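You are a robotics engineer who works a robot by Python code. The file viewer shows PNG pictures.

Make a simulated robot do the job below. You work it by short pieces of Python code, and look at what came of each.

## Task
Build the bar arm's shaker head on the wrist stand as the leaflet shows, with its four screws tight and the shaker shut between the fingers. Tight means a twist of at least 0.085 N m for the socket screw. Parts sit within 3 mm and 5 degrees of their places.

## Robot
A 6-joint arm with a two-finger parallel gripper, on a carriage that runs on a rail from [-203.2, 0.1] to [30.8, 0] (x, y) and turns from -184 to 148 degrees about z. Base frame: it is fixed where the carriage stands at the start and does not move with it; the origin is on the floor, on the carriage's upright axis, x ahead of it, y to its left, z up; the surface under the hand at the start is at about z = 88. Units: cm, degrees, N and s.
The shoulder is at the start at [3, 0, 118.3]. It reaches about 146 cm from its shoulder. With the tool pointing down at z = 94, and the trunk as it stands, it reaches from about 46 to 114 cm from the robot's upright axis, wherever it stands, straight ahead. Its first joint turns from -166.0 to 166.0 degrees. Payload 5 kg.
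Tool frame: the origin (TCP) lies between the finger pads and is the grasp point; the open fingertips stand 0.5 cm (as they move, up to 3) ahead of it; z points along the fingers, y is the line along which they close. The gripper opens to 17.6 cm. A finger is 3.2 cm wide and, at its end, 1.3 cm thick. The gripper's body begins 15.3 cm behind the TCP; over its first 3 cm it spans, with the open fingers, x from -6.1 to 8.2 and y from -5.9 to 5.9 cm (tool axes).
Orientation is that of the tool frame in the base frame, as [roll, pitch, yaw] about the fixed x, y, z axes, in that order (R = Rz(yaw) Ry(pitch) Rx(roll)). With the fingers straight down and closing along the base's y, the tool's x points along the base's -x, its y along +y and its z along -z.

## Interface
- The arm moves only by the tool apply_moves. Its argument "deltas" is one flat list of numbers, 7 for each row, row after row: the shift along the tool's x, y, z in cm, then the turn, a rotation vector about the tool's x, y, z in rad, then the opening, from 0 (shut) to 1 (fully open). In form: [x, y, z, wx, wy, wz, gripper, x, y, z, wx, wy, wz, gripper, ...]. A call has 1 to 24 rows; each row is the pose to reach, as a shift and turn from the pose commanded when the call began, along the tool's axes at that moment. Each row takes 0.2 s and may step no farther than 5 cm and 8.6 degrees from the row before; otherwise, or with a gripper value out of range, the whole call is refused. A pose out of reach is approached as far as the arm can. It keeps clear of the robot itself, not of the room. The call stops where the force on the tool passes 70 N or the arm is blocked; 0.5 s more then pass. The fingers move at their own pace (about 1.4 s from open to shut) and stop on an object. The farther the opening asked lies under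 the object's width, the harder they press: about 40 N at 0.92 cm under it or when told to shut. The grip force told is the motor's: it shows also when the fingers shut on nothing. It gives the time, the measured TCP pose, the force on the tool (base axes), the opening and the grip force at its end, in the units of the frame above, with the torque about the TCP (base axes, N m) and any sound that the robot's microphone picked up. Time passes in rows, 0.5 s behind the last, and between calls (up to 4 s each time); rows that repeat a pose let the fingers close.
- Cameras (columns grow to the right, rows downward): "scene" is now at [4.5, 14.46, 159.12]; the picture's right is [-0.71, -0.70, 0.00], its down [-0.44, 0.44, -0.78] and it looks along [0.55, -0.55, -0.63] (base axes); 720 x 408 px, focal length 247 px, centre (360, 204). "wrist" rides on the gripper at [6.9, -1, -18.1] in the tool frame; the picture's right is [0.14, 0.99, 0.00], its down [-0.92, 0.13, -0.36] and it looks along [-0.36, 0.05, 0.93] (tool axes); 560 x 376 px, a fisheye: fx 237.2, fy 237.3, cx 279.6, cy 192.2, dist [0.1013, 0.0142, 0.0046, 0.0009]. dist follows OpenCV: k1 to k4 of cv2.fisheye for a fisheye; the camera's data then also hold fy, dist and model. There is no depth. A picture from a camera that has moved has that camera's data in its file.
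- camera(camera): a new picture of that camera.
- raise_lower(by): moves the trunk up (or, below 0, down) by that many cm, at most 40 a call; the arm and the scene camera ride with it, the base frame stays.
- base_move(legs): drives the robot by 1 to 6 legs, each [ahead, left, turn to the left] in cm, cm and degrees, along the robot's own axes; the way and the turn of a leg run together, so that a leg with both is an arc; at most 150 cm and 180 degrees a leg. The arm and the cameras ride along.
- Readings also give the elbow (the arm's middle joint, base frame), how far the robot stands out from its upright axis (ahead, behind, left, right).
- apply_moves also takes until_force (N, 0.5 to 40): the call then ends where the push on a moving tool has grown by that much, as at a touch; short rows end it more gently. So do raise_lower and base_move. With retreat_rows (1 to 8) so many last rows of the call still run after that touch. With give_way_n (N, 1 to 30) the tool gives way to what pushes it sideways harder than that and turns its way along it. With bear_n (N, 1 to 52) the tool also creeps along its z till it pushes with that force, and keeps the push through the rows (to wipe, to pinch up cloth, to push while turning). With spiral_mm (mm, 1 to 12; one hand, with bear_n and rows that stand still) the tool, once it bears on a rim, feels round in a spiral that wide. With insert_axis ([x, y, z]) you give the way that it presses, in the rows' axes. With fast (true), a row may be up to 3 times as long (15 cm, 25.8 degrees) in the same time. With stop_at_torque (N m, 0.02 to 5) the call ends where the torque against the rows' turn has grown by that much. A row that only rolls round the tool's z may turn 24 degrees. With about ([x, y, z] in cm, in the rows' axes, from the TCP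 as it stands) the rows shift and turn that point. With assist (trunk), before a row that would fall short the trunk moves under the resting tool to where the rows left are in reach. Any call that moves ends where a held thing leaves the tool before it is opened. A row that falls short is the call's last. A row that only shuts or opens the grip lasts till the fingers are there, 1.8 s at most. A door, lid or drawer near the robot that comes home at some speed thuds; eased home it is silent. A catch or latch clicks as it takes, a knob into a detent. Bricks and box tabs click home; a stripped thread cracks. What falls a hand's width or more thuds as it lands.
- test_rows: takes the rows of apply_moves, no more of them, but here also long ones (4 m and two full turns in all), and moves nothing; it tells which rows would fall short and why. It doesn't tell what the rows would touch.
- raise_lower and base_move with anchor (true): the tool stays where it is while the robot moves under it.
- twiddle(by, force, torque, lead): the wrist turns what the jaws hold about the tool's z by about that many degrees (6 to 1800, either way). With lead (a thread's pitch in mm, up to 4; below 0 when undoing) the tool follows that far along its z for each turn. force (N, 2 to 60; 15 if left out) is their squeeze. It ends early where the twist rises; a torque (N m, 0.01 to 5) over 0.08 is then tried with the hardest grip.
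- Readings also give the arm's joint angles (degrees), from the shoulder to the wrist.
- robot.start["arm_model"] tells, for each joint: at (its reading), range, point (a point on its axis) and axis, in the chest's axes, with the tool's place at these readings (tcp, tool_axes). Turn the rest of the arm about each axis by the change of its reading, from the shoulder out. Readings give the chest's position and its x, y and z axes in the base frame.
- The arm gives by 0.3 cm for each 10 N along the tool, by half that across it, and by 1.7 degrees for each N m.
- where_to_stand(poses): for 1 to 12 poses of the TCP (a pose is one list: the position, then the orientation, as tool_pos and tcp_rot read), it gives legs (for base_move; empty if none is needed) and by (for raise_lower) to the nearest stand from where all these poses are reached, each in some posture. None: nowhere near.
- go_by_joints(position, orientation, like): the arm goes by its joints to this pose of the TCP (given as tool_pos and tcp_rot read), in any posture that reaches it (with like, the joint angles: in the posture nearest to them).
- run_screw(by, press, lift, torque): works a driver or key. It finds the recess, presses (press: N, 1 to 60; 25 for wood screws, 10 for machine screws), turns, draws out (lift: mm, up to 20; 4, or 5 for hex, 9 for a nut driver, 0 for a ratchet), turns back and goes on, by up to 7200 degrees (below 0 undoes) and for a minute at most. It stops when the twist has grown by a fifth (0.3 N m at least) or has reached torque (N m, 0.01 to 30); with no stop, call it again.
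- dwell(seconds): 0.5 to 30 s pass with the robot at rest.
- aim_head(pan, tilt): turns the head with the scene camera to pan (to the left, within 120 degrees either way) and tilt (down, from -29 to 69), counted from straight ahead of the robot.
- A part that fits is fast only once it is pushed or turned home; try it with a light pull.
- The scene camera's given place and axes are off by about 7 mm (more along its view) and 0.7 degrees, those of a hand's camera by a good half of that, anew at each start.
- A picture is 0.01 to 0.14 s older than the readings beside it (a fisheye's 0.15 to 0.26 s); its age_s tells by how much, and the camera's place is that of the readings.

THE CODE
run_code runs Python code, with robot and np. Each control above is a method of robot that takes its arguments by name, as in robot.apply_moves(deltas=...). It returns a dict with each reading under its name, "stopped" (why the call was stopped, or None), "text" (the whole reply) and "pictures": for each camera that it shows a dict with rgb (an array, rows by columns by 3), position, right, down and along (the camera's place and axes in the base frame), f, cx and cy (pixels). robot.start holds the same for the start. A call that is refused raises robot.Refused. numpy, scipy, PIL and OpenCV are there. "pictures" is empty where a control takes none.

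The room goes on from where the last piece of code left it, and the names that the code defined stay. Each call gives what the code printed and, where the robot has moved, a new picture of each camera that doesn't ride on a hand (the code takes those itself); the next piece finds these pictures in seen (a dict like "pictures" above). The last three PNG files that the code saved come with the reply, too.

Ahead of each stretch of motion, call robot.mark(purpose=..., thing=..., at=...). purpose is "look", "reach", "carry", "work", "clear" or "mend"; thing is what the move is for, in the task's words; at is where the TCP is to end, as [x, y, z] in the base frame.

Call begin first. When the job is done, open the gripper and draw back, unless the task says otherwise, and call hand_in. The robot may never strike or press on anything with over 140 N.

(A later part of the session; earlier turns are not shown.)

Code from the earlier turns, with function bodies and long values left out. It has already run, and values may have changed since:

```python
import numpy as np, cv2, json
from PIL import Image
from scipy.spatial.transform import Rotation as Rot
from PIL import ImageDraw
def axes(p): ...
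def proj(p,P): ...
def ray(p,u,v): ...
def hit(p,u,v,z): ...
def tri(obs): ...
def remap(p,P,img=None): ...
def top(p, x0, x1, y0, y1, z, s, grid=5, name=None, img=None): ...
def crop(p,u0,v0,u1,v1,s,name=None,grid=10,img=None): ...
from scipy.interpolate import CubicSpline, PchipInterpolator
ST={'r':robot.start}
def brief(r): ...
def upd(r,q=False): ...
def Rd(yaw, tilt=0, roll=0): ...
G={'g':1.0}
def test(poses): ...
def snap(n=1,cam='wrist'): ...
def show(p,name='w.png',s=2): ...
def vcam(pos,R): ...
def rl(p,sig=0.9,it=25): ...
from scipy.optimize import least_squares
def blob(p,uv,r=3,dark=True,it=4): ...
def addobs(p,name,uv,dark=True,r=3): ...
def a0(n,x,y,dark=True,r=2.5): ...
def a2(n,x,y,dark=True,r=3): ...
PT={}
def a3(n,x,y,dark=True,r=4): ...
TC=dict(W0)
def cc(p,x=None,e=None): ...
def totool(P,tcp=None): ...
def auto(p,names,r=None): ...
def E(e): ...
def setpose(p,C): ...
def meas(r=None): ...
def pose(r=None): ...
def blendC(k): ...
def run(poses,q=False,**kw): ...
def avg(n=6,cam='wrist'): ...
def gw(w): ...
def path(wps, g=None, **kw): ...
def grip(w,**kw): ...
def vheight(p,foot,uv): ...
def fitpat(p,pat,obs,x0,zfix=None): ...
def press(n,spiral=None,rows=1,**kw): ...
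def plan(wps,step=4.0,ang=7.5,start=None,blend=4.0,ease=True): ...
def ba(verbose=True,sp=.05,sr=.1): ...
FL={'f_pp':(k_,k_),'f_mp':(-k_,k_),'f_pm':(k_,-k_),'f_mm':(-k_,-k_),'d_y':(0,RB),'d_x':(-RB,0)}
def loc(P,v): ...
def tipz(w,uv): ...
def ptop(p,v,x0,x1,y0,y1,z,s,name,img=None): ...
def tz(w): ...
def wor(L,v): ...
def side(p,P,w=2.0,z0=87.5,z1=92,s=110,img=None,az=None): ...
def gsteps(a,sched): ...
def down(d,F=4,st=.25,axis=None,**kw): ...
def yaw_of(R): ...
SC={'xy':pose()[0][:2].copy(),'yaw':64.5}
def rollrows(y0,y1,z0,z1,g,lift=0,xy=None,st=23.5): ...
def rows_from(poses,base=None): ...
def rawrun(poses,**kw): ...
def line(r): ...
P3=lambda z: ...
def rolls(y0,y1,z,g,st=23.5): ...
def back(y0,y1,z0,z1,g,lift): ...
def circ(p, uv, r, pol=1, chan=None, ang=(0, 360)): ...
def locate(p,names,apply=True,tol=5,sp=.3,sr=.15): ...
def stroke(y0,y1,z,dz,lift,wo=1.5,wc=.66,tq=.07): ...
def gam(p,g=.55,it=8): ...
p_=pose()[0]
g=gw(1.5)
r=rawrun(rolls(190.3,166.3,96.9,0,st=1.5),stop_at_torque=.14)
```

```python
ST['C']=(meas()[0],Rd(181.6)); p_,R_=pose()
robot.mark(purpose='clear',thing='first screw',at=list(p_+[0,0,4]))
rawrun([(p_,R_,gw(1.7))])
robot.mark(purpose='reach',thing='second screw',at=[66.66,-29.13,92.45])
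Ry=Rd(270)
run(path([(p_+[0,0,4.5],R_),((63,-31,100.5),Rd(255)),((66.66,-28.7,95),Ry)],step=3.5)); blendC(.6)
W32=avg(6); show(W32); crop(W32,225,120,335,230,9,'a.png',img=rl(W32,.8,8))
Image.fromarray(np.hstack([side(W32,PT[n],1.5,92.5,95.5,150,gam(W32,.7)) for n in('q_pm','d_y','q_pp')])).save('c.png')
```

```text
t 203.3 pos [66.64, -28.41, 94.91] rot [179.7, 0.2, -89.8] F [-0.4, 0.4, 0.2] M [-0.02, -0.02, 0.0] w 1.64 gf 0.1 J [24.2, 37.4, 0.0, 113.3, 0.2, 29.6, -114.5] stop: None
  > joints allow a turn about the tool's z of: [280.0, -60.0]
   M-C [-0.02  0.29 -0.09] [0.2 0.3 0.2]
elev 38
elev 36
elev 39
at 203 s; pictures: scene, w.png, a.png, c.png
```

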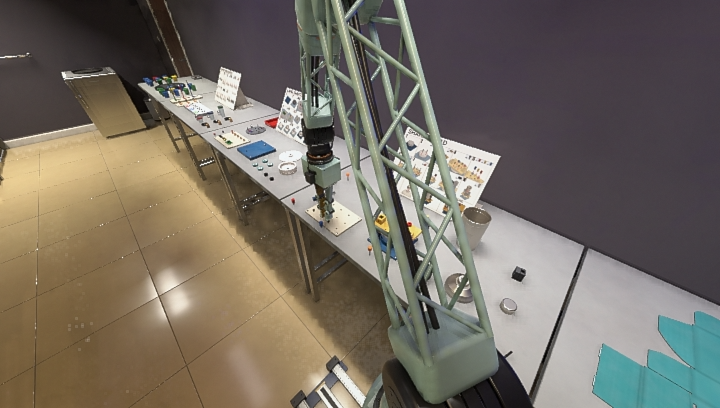

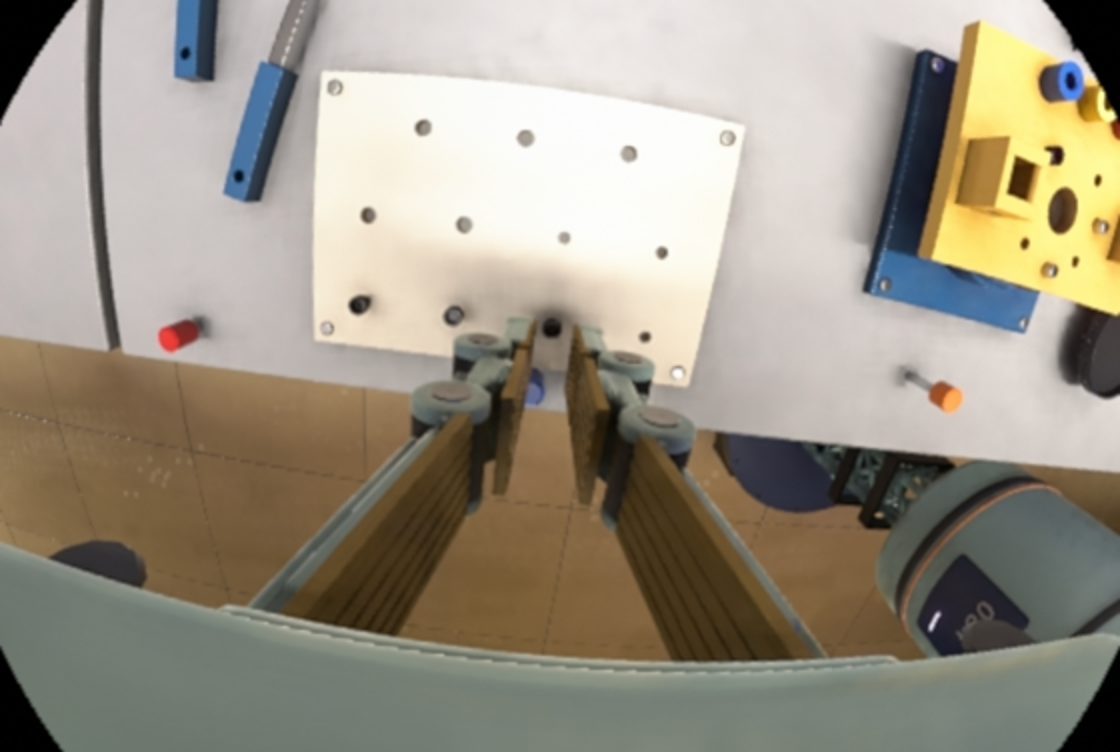

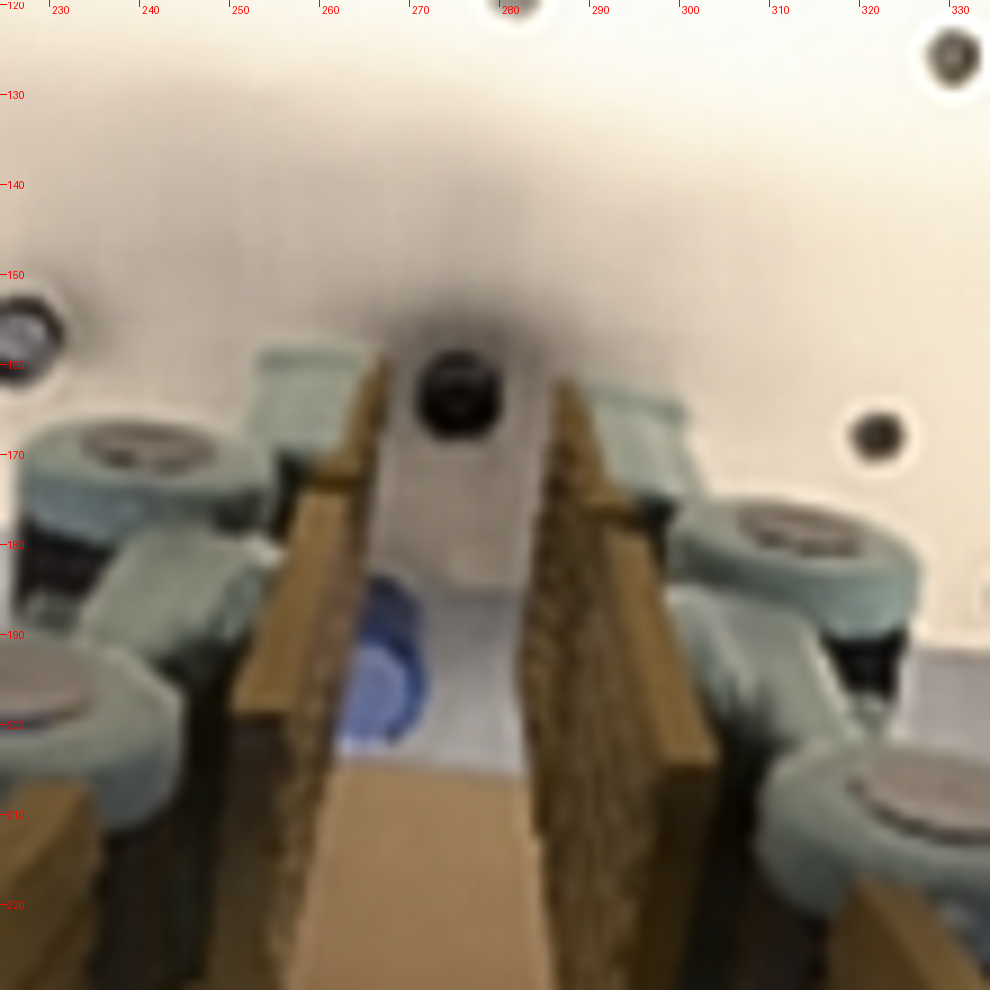

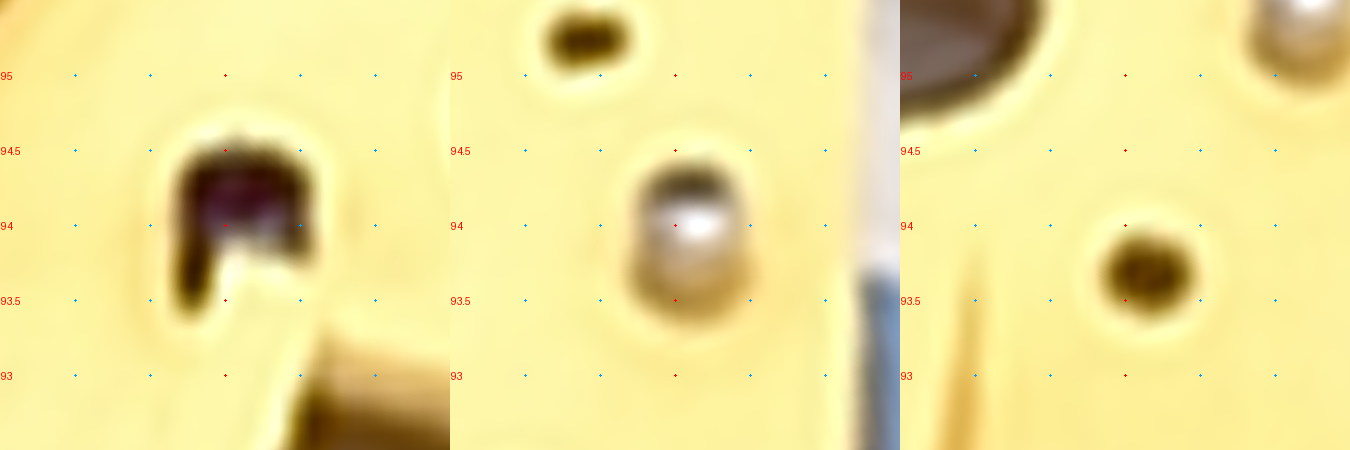

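```python
locate(W32,['h1','h2','h3','h4','h5','c_pp','q_pp'])
def pick_screw(W,guess):
    b=blob(W,guess,6.5); s=hit(cc(W),*b,89.5); print(b,s,pose()[0],meas()[0])
    R_=pose()[1]; R_=Rd(round(yaw_of(R_))); tp=np.array([s[0],s[1],92.5])
    run(path([(tp+[0,0,1.2],R_),(tp,R_)],step=2,blend=1),q=True)
    Wx=avg(3); b=blob(Wx,(275,176),7); o=hit(cc(TC),*b,3.0); print('in tool',b,o)
    if np.hypot(o[0],o[1])>.07: tp=tp+R_@[o[0],o[1],0]; run([(tp,R_,gw(1.25))],q=True)
    grip(0); return tp,R_
tp,R_=pick_screw(W32,(275.5,163.5))
if .6<ST['r']['width']<1.1:
    h=PT['q_pp']; robot.mark(purpose='carry',thing='second screw',at=[h[0],h[1],97.5])
    R2=Rd(295); t2=np.array([h[0],h[1],99.0])+R2@[-1.9,0,0]
    run(path([(tp+[0,0,9.7],R_),(t2+[1.5,.5,2.5],R2),(t2,R2)],step=3.5)); blendC(.3)
    W33=avg(6); show(W33); crop(W33,205,90,355,230,7,'a.png',img=gam(W33,.8))
```

```text
locate ['h1', 'h2', 'h3', 'h4', 'h5', 'c_pp', 'q_pp'] [-0.04 -0.08 -0.09  0.17  0.02  0.15] res [ 0.1  0.2 -0.2 -0.1 -0.2  0.   0.   0.   0.1 -0.   2.   0.  -0.2 -0.1]
[275.48870486 163.80993501] [ 66.65036322 -29.15322203  89.5       ] [ 66.61141287 -28.60387493  94.85239461] [ 66.64 -28.41  94.91]
in tool [276.42073802 176.34338297] [0.02573933 0.12196369 3.        ]
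t 206.2 pos [66.49, -29.06, 92.55] rot [-179.9, -0.2, -90.4] F [-0.7, -0.7, 0.7] M [0.03, -0.04, 0.01] w 0.83 gf 39.4 J [24.6, 39.2, 0.0, 113.9, -0.1, 26.8, -114.2] stop: None
  > mean force: [-0.07, -0.1, 0.45]
  > joints allow a turn about the tool's z of: [280.0, -60.0]
   M-C [-0.04  0.12  0.05] [-0.2 -0.1 -0.4]
t 207.4 pos [66.08, -29.17, 98.79] rot [-179.4, -0.4, -90.4] F [-1.5, 1.2, 2.5] M [-0.17, -0.28, 0.0] w 0.0 gf 30.4 J [24.7, 34.4, 0.0, 113.4, -0.2, 31.6, -114.2] stop: stopped in row 4: the held thing left the tool; the commanded pose is now the measured one
  > joints allow a turn about the tool's z of: [280.0, -50.0]
  > stopped in row 4: the held thing left the tool; the commanded pose is now the measured one
   M-C [0. 0. 0.] [0. 0. 0.]
at 207 s; pictures: scene, w.png, a.png
```

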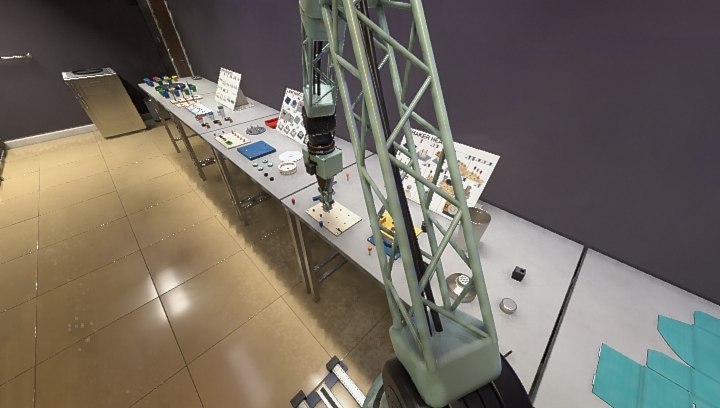

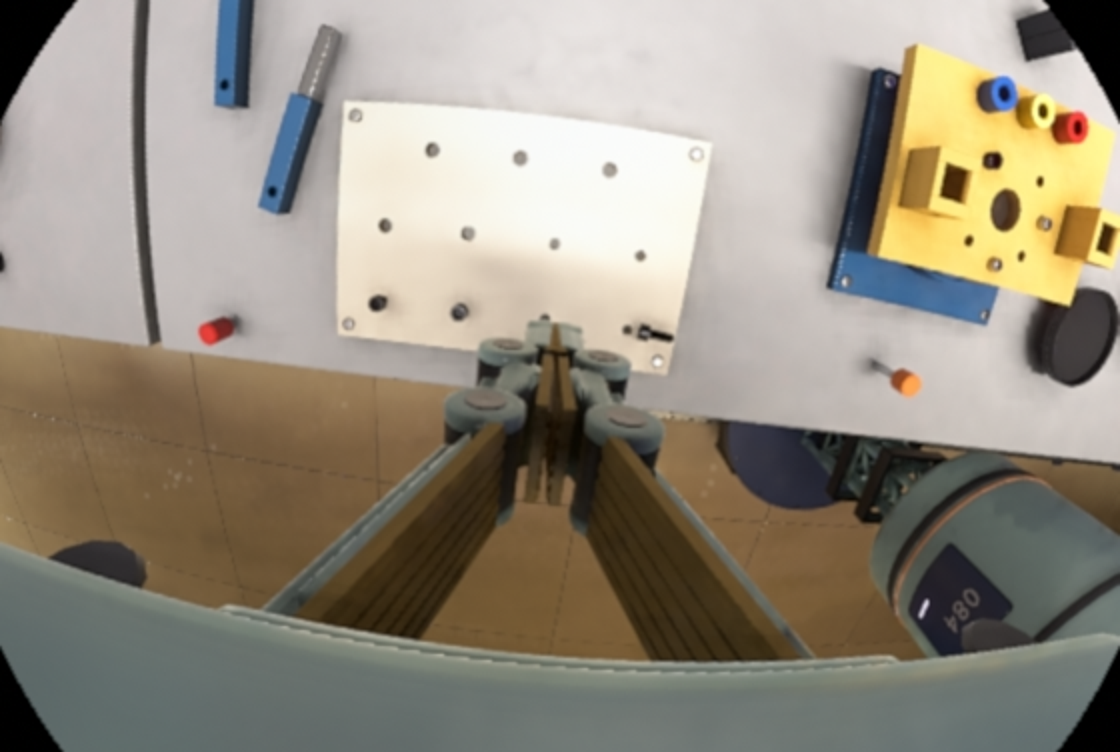

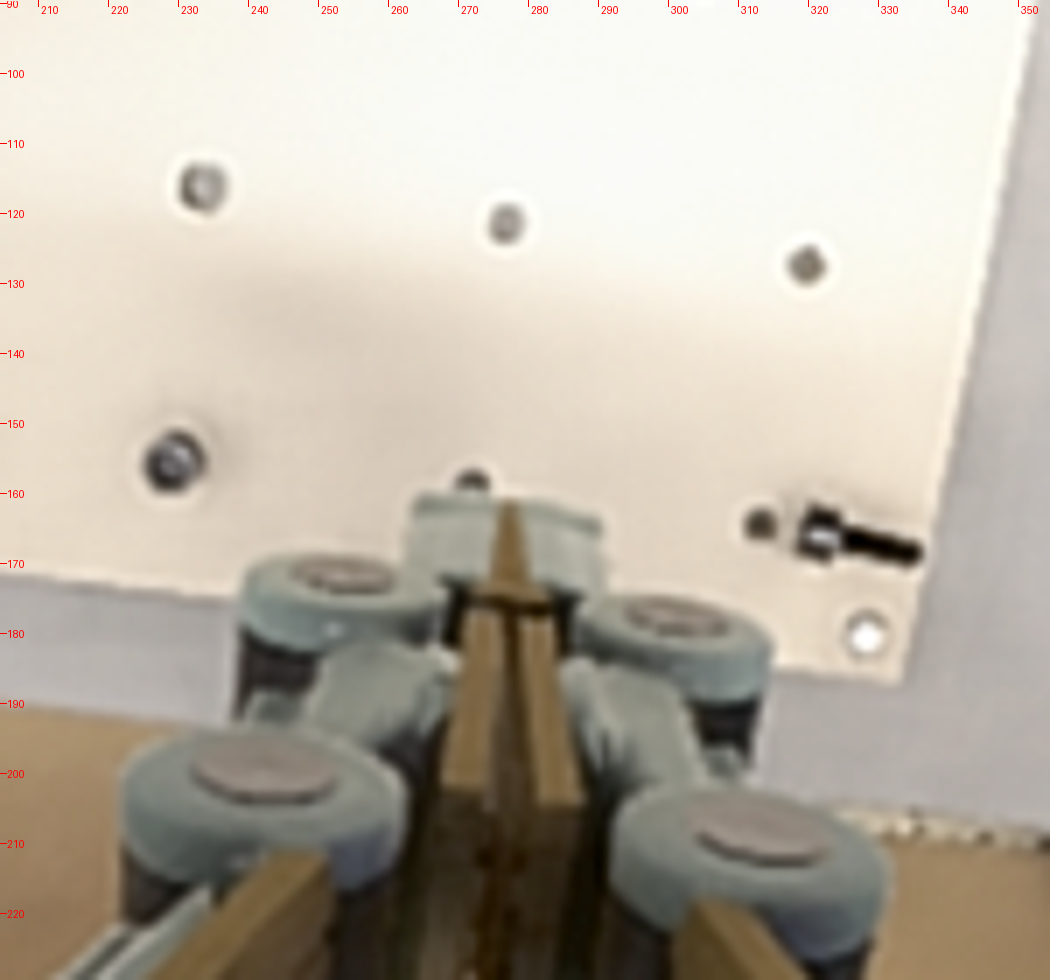

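```python
upd(robot.dwell(seconds=1)); ST['C']=meas()
W34=avg(8); locate(W34,['h1','h2','h3','h4','h5','q_pp'])
show(W34); top(cc(W34),54,68,-35,-23,88.95,80,grid=1,name='a.png',img=rl(W34,.8,10))
```

```text
t 208.4 pos [66.21, -29.2, 98.58] rot [-179.4, -0.3, -90.5] F [-0.1, -0.2, 0.3] M [0.01, -0.02, 0.01] w 0.0 gf 30.7 J [24.7, 34.4, 0.0, 113.4, -0.1, 31.5, -114.3] stop: None
  > mean force: [0.06, -0.29, -0.1]
locate ['h1', 'h2', 'h3', 'h4', 'h5', 'q_pp'] [ 0.05 -0.05 -0.14  0.1  -0.08  0.23] res [ 0.2  0.2 -0.1 -0.1 -0.1  0.   0.   0.2  0.  -0.1 -0.1 -0.1]
at 208 s; pictures: scene, w.png, a.png
```

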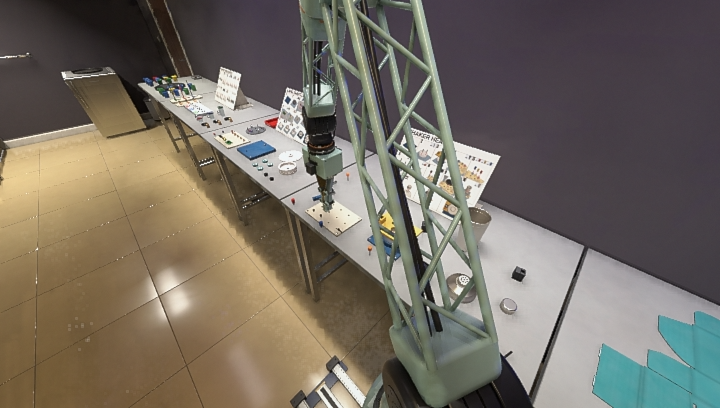

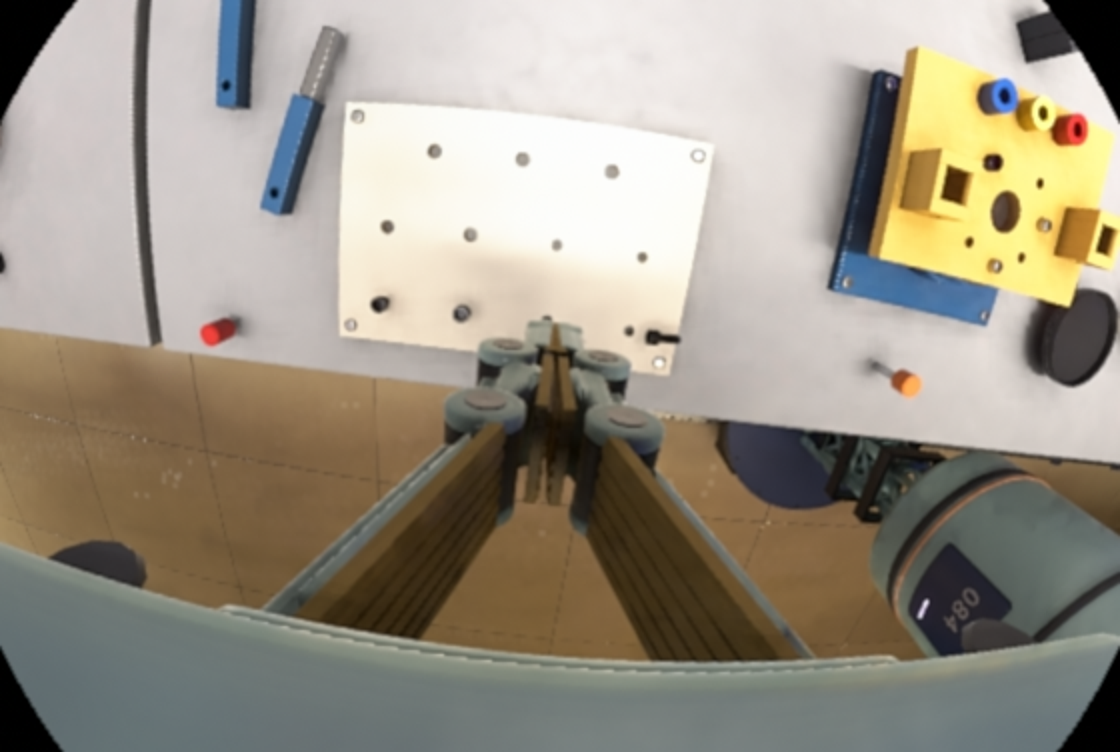

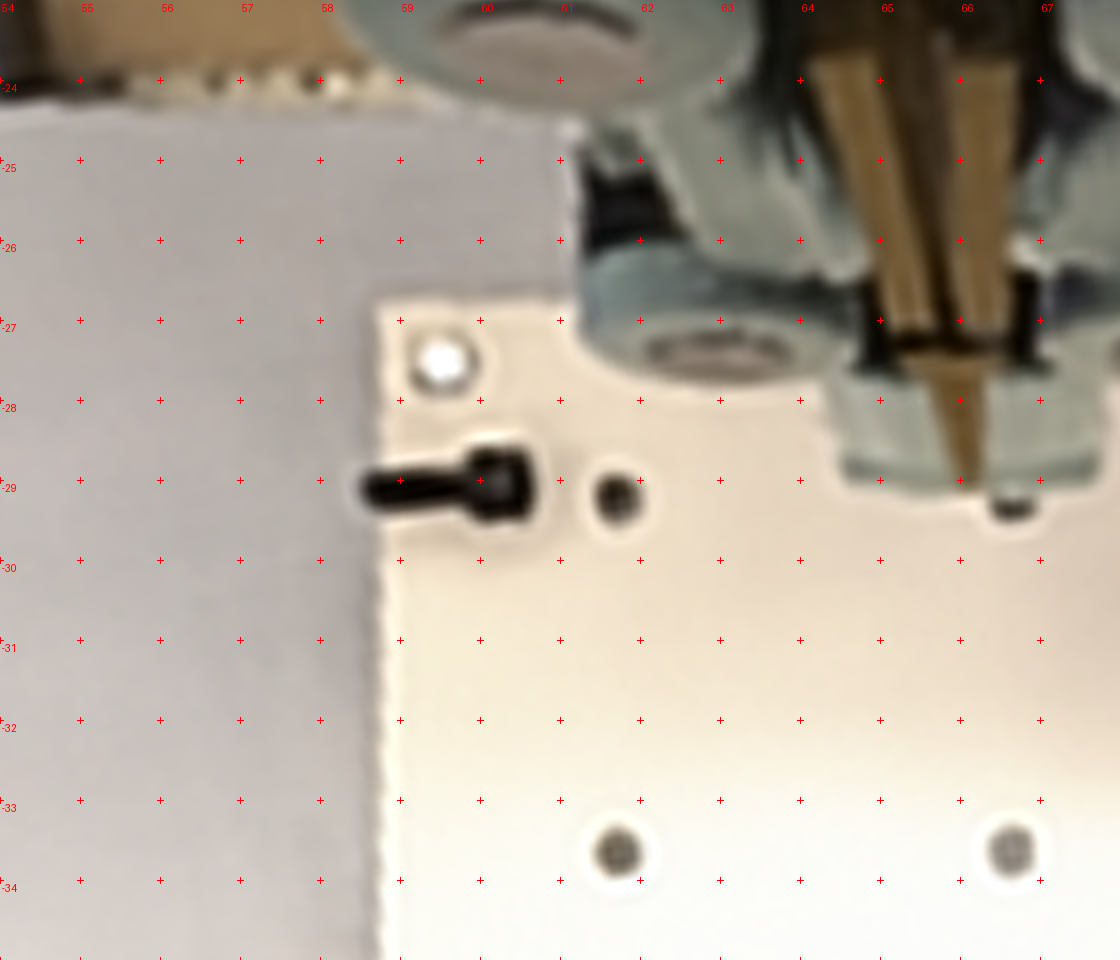

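```python
AM=robot.start['arm_model']; JI=[0,1,3,4,5,6]
def fk(J,chest=(0,0,118.3),head=0):
    R=np.eye(3); t=np.zeros(3); pts=[]
    for i in JI:
        ax=np.array(AM['axis'][i]); pt=np.array(AM['point'][i]); pts.append(R@pt+t)
        Ri=Rot.from_rotvec(ax/np.linalg.norm(ax)*np.radians(J[i]-AM['at'][i])).as_matrix()
        t=R@(pt-Ri@pt)+t; R=R@Ri
    B=Rot.from_euler('z',head,degrees=True).as_matrix()
    return B@(R@np.array(AM['tcp'])+t)+chest,B@R@np.array(AM['tool_axes']).T,[B@p+chest for p in pts]
BASE={'c':np.array([0,0,118.3]),'h':0}
def ik(pos,R,J0):
    def f(x):
        J=np.zeros(7); J[JI]=x; p_,R_,_=fk(J,BASE['c'],BASE['h']); return np.r_[p_-pos,Rot.from_matrix(R_@R.T).as_rotvec()*30]
    s=least_squares(f,np.array(J0,float)[JI]); J=np.zeros(7); J[JI]=s.x; return J if s.cost<1e-3 else None
def jpath(poses,J0=None,every=3):
    J=np.array(ST['r']['joint angles'] if J0 is None else J0); out=[]
    for p_,R_,*_ in poses:
        J2=ik(np.array(p_),R_,J)
        if J2 is None: print('no ik',p_); break
        J=J2; out.append(J)
    out=np.array(out); print('rows',len(poses),'min',np.round(out.min(0)),'max',np.round(out.max(0)),'step',np.round(np.abs(np.diff(out,axis=0)).max(0)),'end',np.round(out[-1])); return out
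print(np.round(fk(ST['r']['joint angles'])[0],2))
print(ik(np.array([44.35,-35.8,96]),Rd(-90,82),[5,30,0,130,-100,80,0]))
robot.mark(purpose='mend',thing='second screw',at=[61.6,-28.95,91.9])
p_,R_=pose(); ST['C']=(p_,R_); g=gw(2.0)
a=path([((62.5,-29,96),Rd(250))],g=g,ease=False)
SC['xy']=np.array([62.5,-29]); a+=rolls(250,20,96,g)
a+=path([((61.6,-28.95,94),Rd(4))],g=g,start=(P3(96),Rd(20)))
print(len(a)); run(a); blendC(.4)
W35=avg(8); show(W35); crop(W35,225,130,335,230,10,'a.png',img=rl(W35,.8,10))
```

```text
[ 66.31 -29.14  98.64]
[  3.92270503  62.58627803   0.         145.64918017 -97.23780431  84.80728278  28.29966126]
19
t 213.0 pos [61.55, -28.91, 94.15] rot [179.9, 0.0, 3.9] F [0.3, -0.6, 0.1] M [-0.04, 0.0, -0.01] w 2.01 gf 0.1 J [26.2, 35.8, 0.0, 119.6, -0.2, 24.6, 150.1] stop: None
  > joints allow a turn about the tool's z of: [20.0, -320.0]
   M-C [-0.05  0.04  0.15] [-0.1  -0.01 -0.1 ]
at 213 s; pictures: scene, w.png, a.png
```

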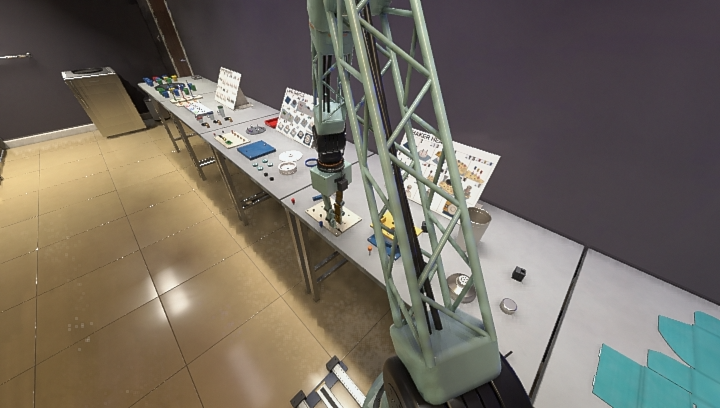

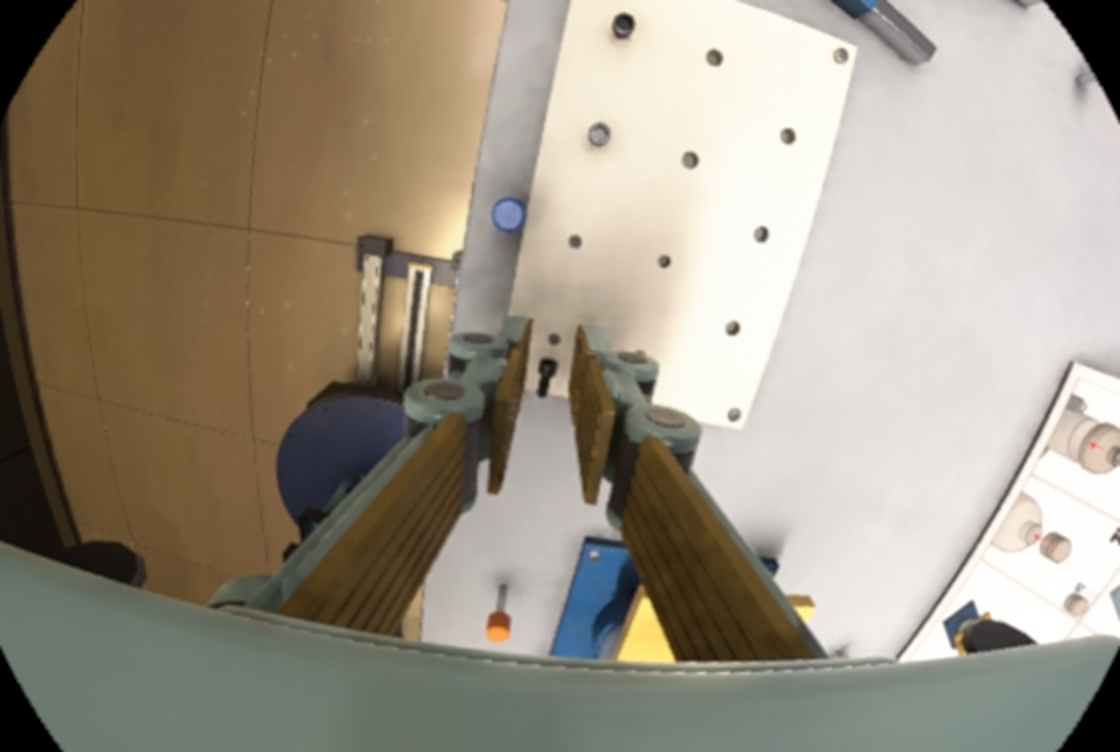

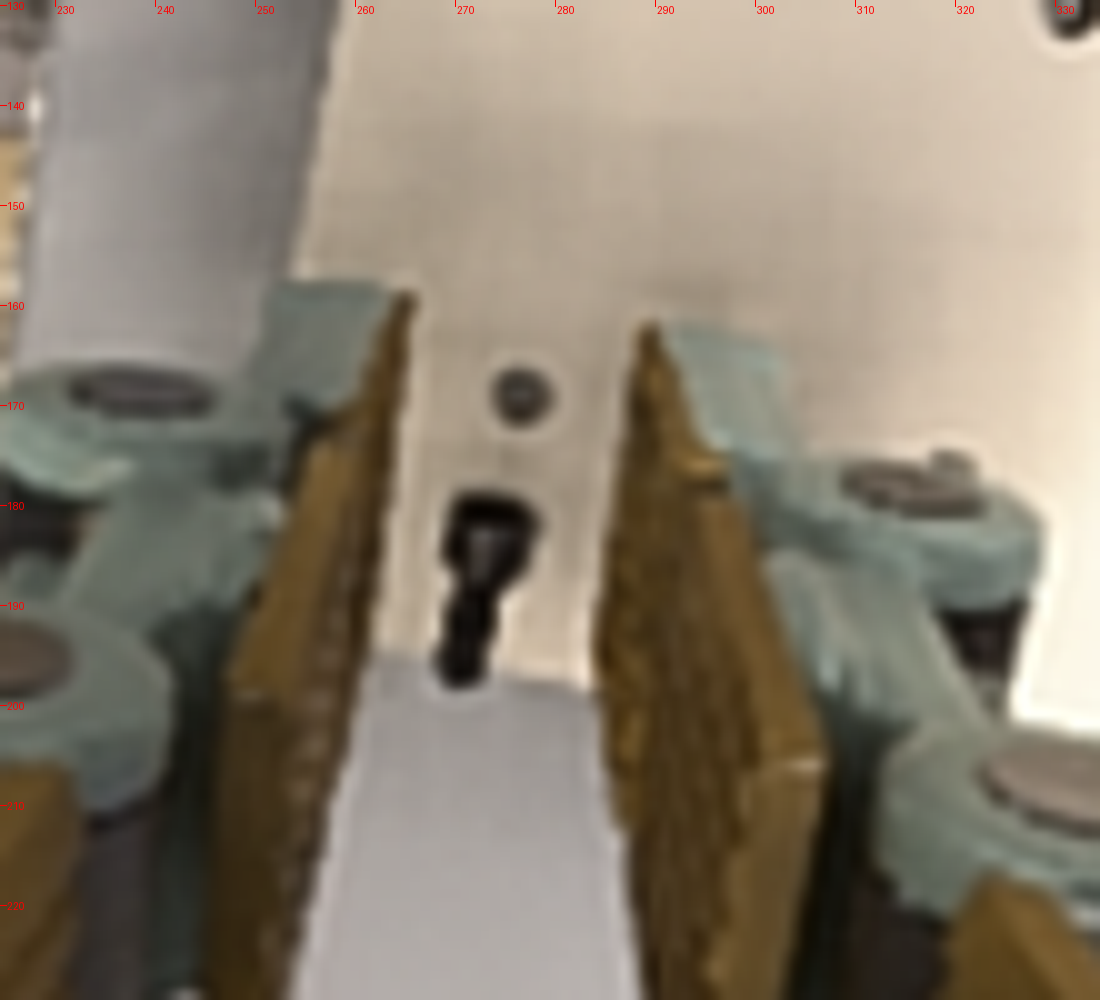

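```python
locate(W35,['h1','h3','h4','h5','c_pp'])
top(cc(W35),57,64,-32,-26,89.0,130,grid=.5,name='a.png',img=rl(W35,.8,14))
top(cc(W34),57,64,-32,-26,89.0,130,grid=.5,name='b.png',img=rl(W34,.8,14))
```

```text
locate ['h1', 'h3', 'h4', 'h5', 'c_pp'] [ 0.08 -0.06  0.01  0.02  0.38 -0.02] res [ 3.2 -1.5 -0.2 -0.  -0.3  0.1  0.1  0.  -0.   1.2]
at 213 s; pictures: a.png, b.png
```

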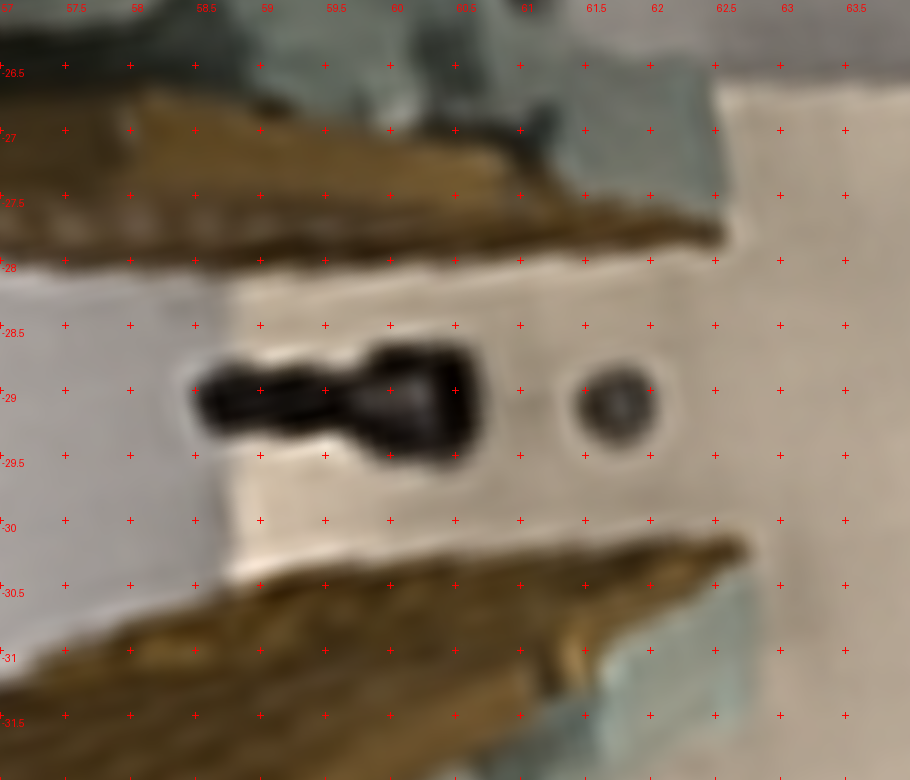

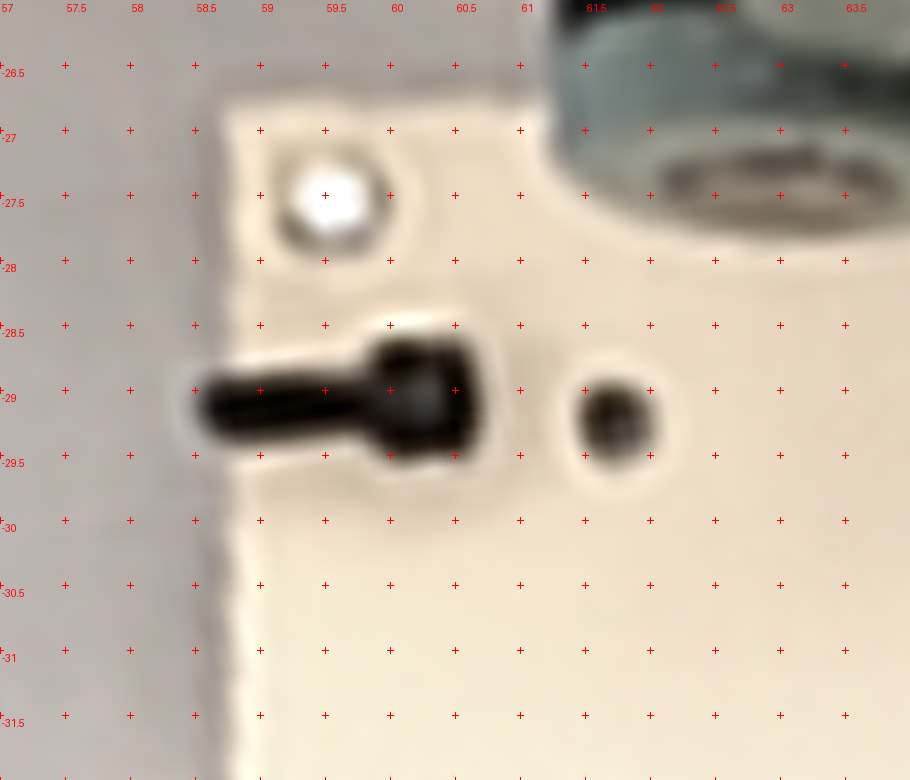

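```python
def guarded(d,F=3,st=.12,axis=(0,0,-1),q=False):
    p_,R_=pose(); n=int(np.ceil(d/st)); ax=np.asarray(axis,float); m0=meas()[0]
    r=rawrun([(p_+ax*d*(i+1)/n,R_,G['g']) for i in range(n)],until_force=F)
    if r['stopped']: ST['C']=(p_+ax*float((meas()[0]-m0)@ax),R_)
    if not q: line(r); print('   C',np.round(pose()[0],2))
    return r
R_=Rd(1.5)
run(path([((61.55,-29.08,92.3),R_)],g=gw(1.6),step=2),q=True)
guarded(1.0,2.5,.1)
p_,R_=pose()
line(rawrun([(p_+[0,0,.03],R_,gw(1.6)),(p_+[0,0,.03],R_,gw(.58))]))
W36=avg(6); crop(W36,235,145,320,225,12,'a.png',img=gam(W36,.7))
```

```text
t 216.2 pos [61.5, -29.11, 91.9] yaw 1.8 F [-0.4, 1.2, 0.5] M [0.08, -0.04, -0.01] w 1.6 gf 0.3 stopped in row 8: the force on the tool changed by as much as was asked; the commanded pose now lies on the row's line, as far along as the tool got []
   C [ 61.55 -29.08  91.84]
t 216.8 pos [61.49, -28.94, 91.72] yaw 1.8 F [1.1, -1.1, -1.5] M [-0.03, 0.02, -0.01] w 0.95 gf 13.1  []
at 217 s; pictures: scene, a.png
```

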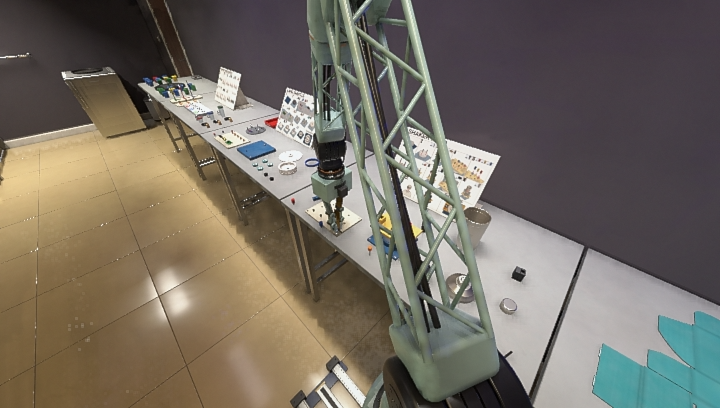

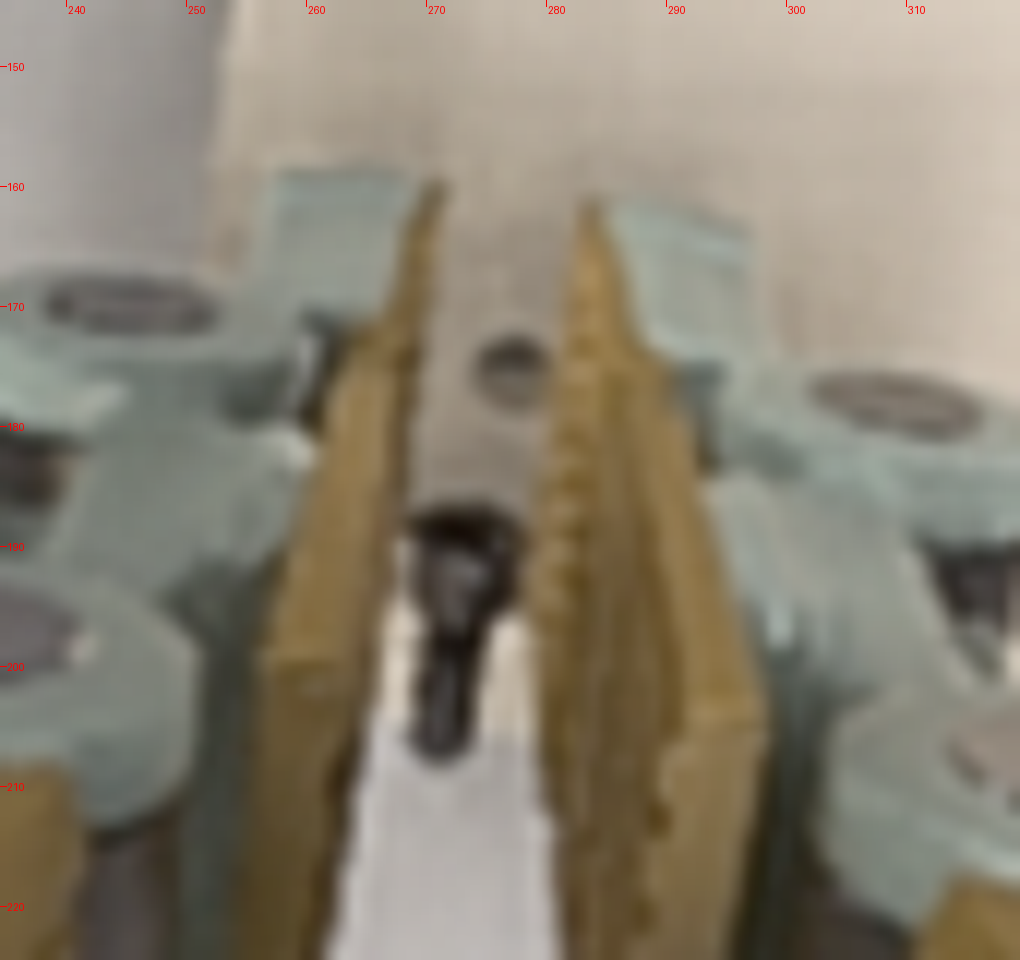

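```python
hc=hit(cc(TC),272.7,191.3,2.5); tipS=hit(cc(TC),271.1,206.3,2.68); print(hc,tipS,np.linalg.norm(tipS-hc),np.degrees(np.arctan2(tipS[2]-hc[2],hc[0]-tipS[0])))
Rh=Rd(-120,83)
def jplan(pend,Rend,Jend0,posfun,n,g=None):
    g=G['g'] if g is None else g
    p0,R0=pose(); J0=ik(p0,R0,ST['r']['joint angles']); J1=ik(np.array(pend),Rend,Jend0); print(np.round(J0),np.round(J1))
    w=np.array([.4,.8]+[1.]*(n-5)+[.55,.16,.02]); us=np.cumsum(w)/w.sum(); out=[]
    for u in us:
        p_,R_,_=fk(J0+(J1-J0)*u,BASE['c'],BASE['h']); out.append((posfun(u,p_),R_,g))
    return out
def steps(a):
    p0,R0=pose(); b=[(p0,R0,0)]+a
    print('max step',np.round(max(np.linalg.norm(b[i+1][0]-b[i][0]) for i in range(len(a))),2),np.round(max(np.degrees(Rot.from_matrix(b[i][1].T@b[i+1][1]).magnitude()) for i in range(len(a))),2))
h=PT['q_pp'].copy(); ZP=93.65
tgt=np.array([h[0],h[1],ZP+1.3])+Rh@[0,0,-1.2]-Rh@tipS; print(tgt)
def posfun_through(pts,us):
    cs=PchipInterpolator(us,np.array(pts)); return lambda u,p_: cs(u)
p0=pose()[0]
pf=posfun_through([p0,p0+[0,0,5],(57,-29.5,102),tgt+[2,2,4],tgt],[0,.12,.4,.8,1])
a=jplan(tgt,Rh,[10,55,0,125,-110,100,30],pf,36); steps(a); Js=jpath(a); test(a)
```

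```text
[-1.28791646 -0.04609162  2.5       ] [-2.89718997  0.00098828  2.68      ] 1.6199931285317657 6.382104269998233
[ 46.08444757 -35.41344255  98.29844781]
[ 26.  38.   0. 120.   0.  22. 152.] [  7.  57.   0. 125. -67.  82.   2.]
max step 1.36 7.51
rows 36 min [  7.  37.   0. 104. -67.  24.   2.] max [ 26.  57.   0. 125.  -1.  82. 150.] step [1. 2. 0. 2. 3. 5. 6.] end [  7.  57.   0. 125. -67.  82.   2.]
every row is in reach
at 217 s; pictures: scene
```

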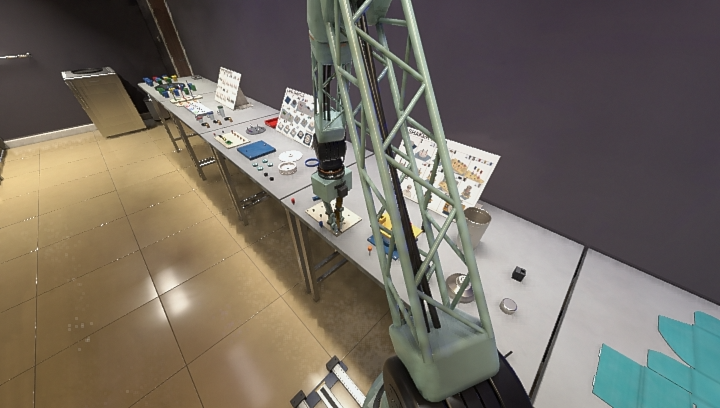

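```python
robot.mark(purpose='mend',thing='second screw',at=list(tgt))
run(a); blendC(.4)
W37=avg(8); show(W37); crop(W37,225,130,335,235,10,'a.png',img=gam(W37,.8))
```

```text
t 224.8 pos [46.06, -35.27, 98.13] rot [-175.1, -82.8, -124.9] F [-0.4, -0.4, -0.1] M [0.01, 0.0, -0.01] w 0.95 gf 12.8 J [6.3, 57.4, 0.0, 124.8, -66.8, 81.9, 2.7] stop: None
  > joints allow a turn about the tool's z of: [170.0, -170.0]
   M-C [-0.02  0.14 -0.17] [-0.16 -0.62 -0.04]
at 225 s; pictures: scene, w.png, a.png
```

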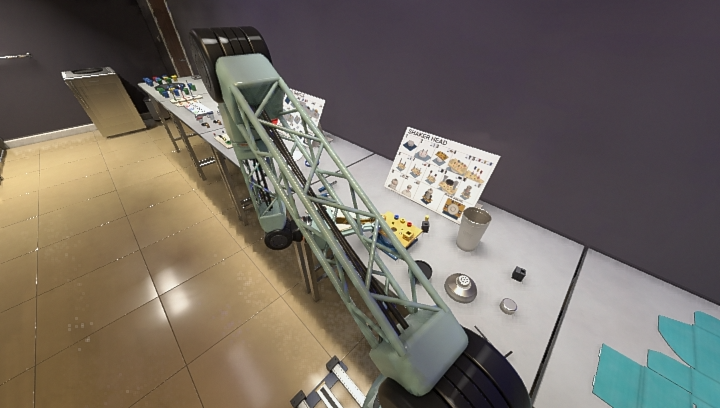

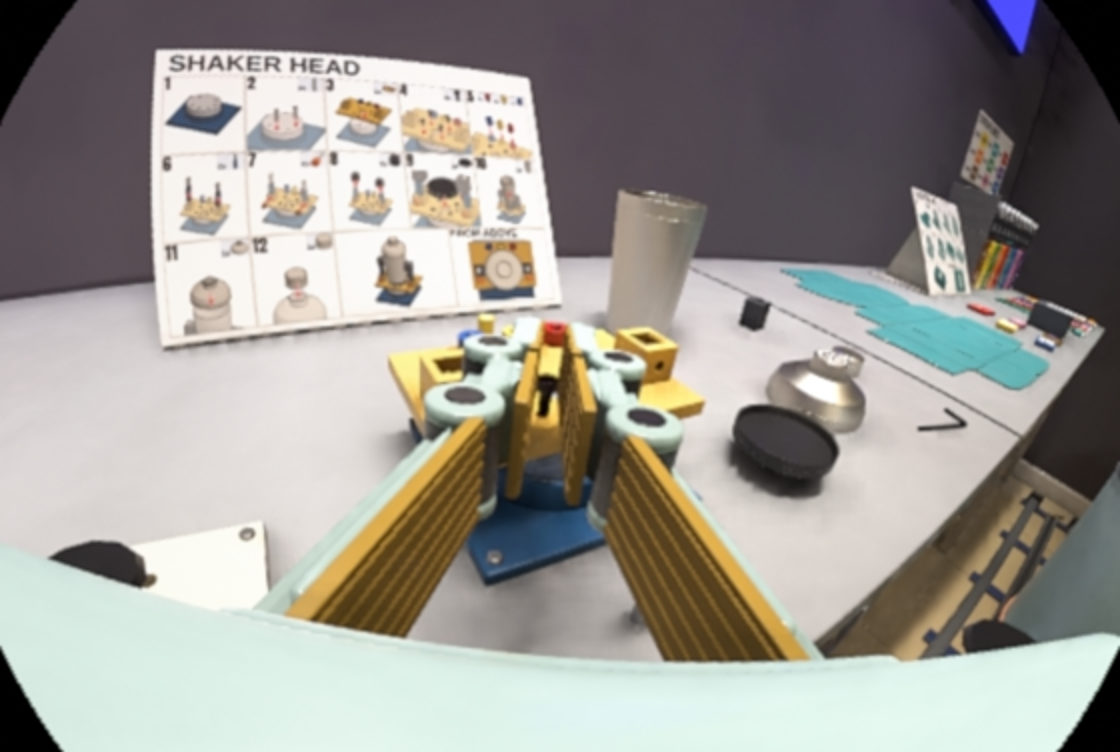

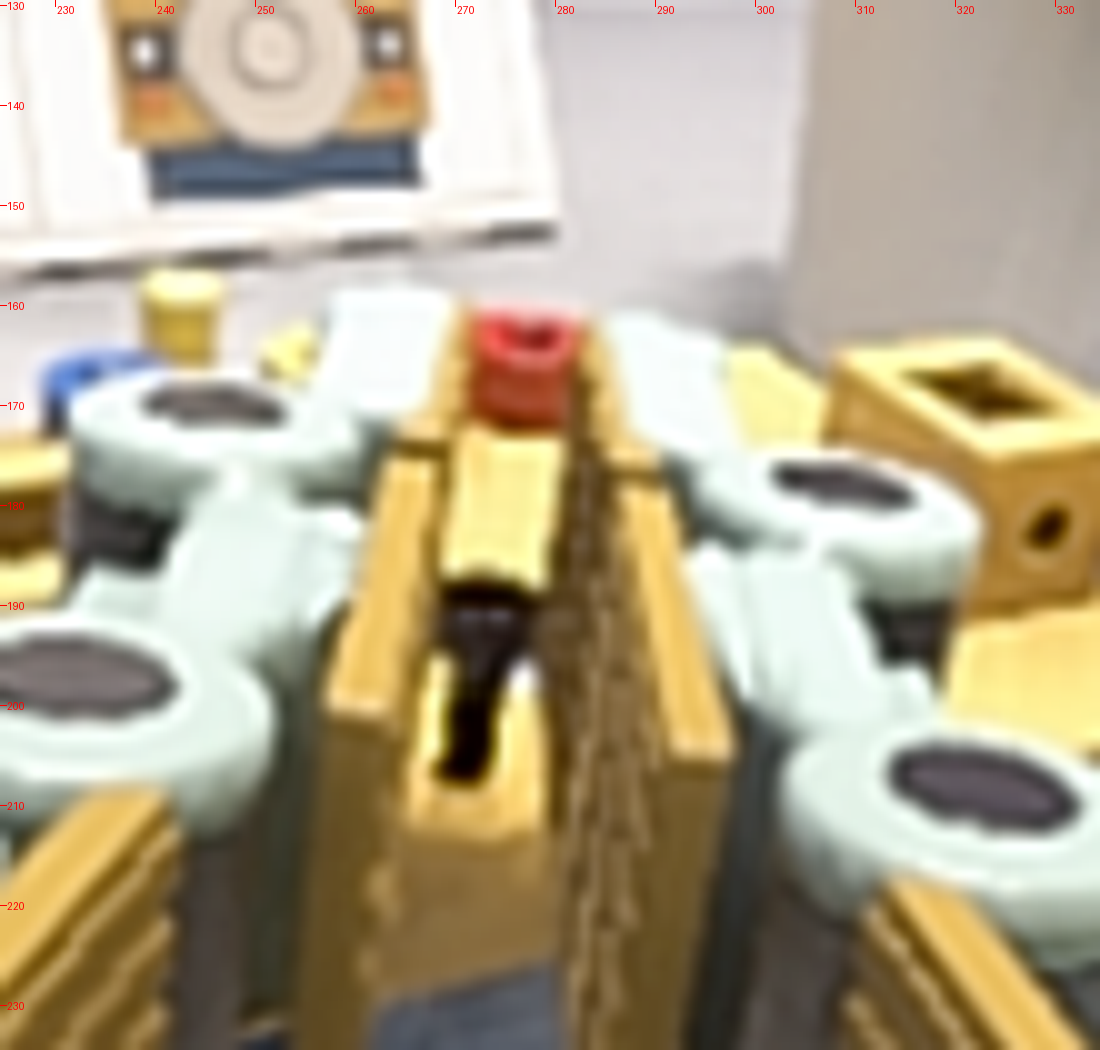

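```python
vF=np.array([42.14,-40.66,93.65,.3])
def ring(c,r,n=24): t=np.linspace(0,2*np.pi,n+1); return [np.array(c,float)+[r*np.cos(a),r*np.sin(a),0] for a in t]
def model():
    L=[[(-8,-6.75,0),(8,-6.75,0),(8,4.25,0),(-8,4.25,0),(-8,-6.75,0)],[(8,-6.75,-.6),(8,4.25,-.6),(-8,4.25,-.6)]]
    for s in(-1,1):
        for hw,hh in((1.35,1.5),(.8,.8)): L.append([(s*6.2+a*hw,b*hh,2.4) for a,b in((1,1),(1,-1),(-1,-1),(-1,1),(1,1))])
        L.append([(s*6.2-1.35,1.5,2.4),(s*6.2-1.35,1.5,0),(s*6.2+1.35,1.5,0),(s*6.2+1.35,1.5,2.4)])
    for x in(-3,0,3): L.append(ring((x,-5.52,1.05),.92))
    for n,(x,y) in FL.items(): L.append(ring((x,y,0),.3))
    out=[]
    for l in L:
        l=np.array(l,float); l=np.concatenate([np.linspace(l[i],l[i+1],8) for i in range(len(l)-1)]); out.append(wor(l,vF))
    for n in('c_pp','c_mp','c_pm','c_mm'): out.append(np.array(ring(PT[n],.3)))
    return out
def overlay(p,box,s,name,e=None,extra=[],img=None,mod=True):
    im=crop(p,*box,s,None,img=img); d=ImageDraw.Draw(im); q=cc(p,None,e)
    for l in (model() if mod else [])+extra:
        uv=(proj(q,np.array(l))-box[:2]+.5)*s; d.line([tuple(x) for x in uv],fill=(255,0,255))
    im.save(name)
overlay(W37,(185,150,365,295),8,'a.png',img=rl(W37,.8,8))
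```

```text
at 225 s; pictures: a.png
```

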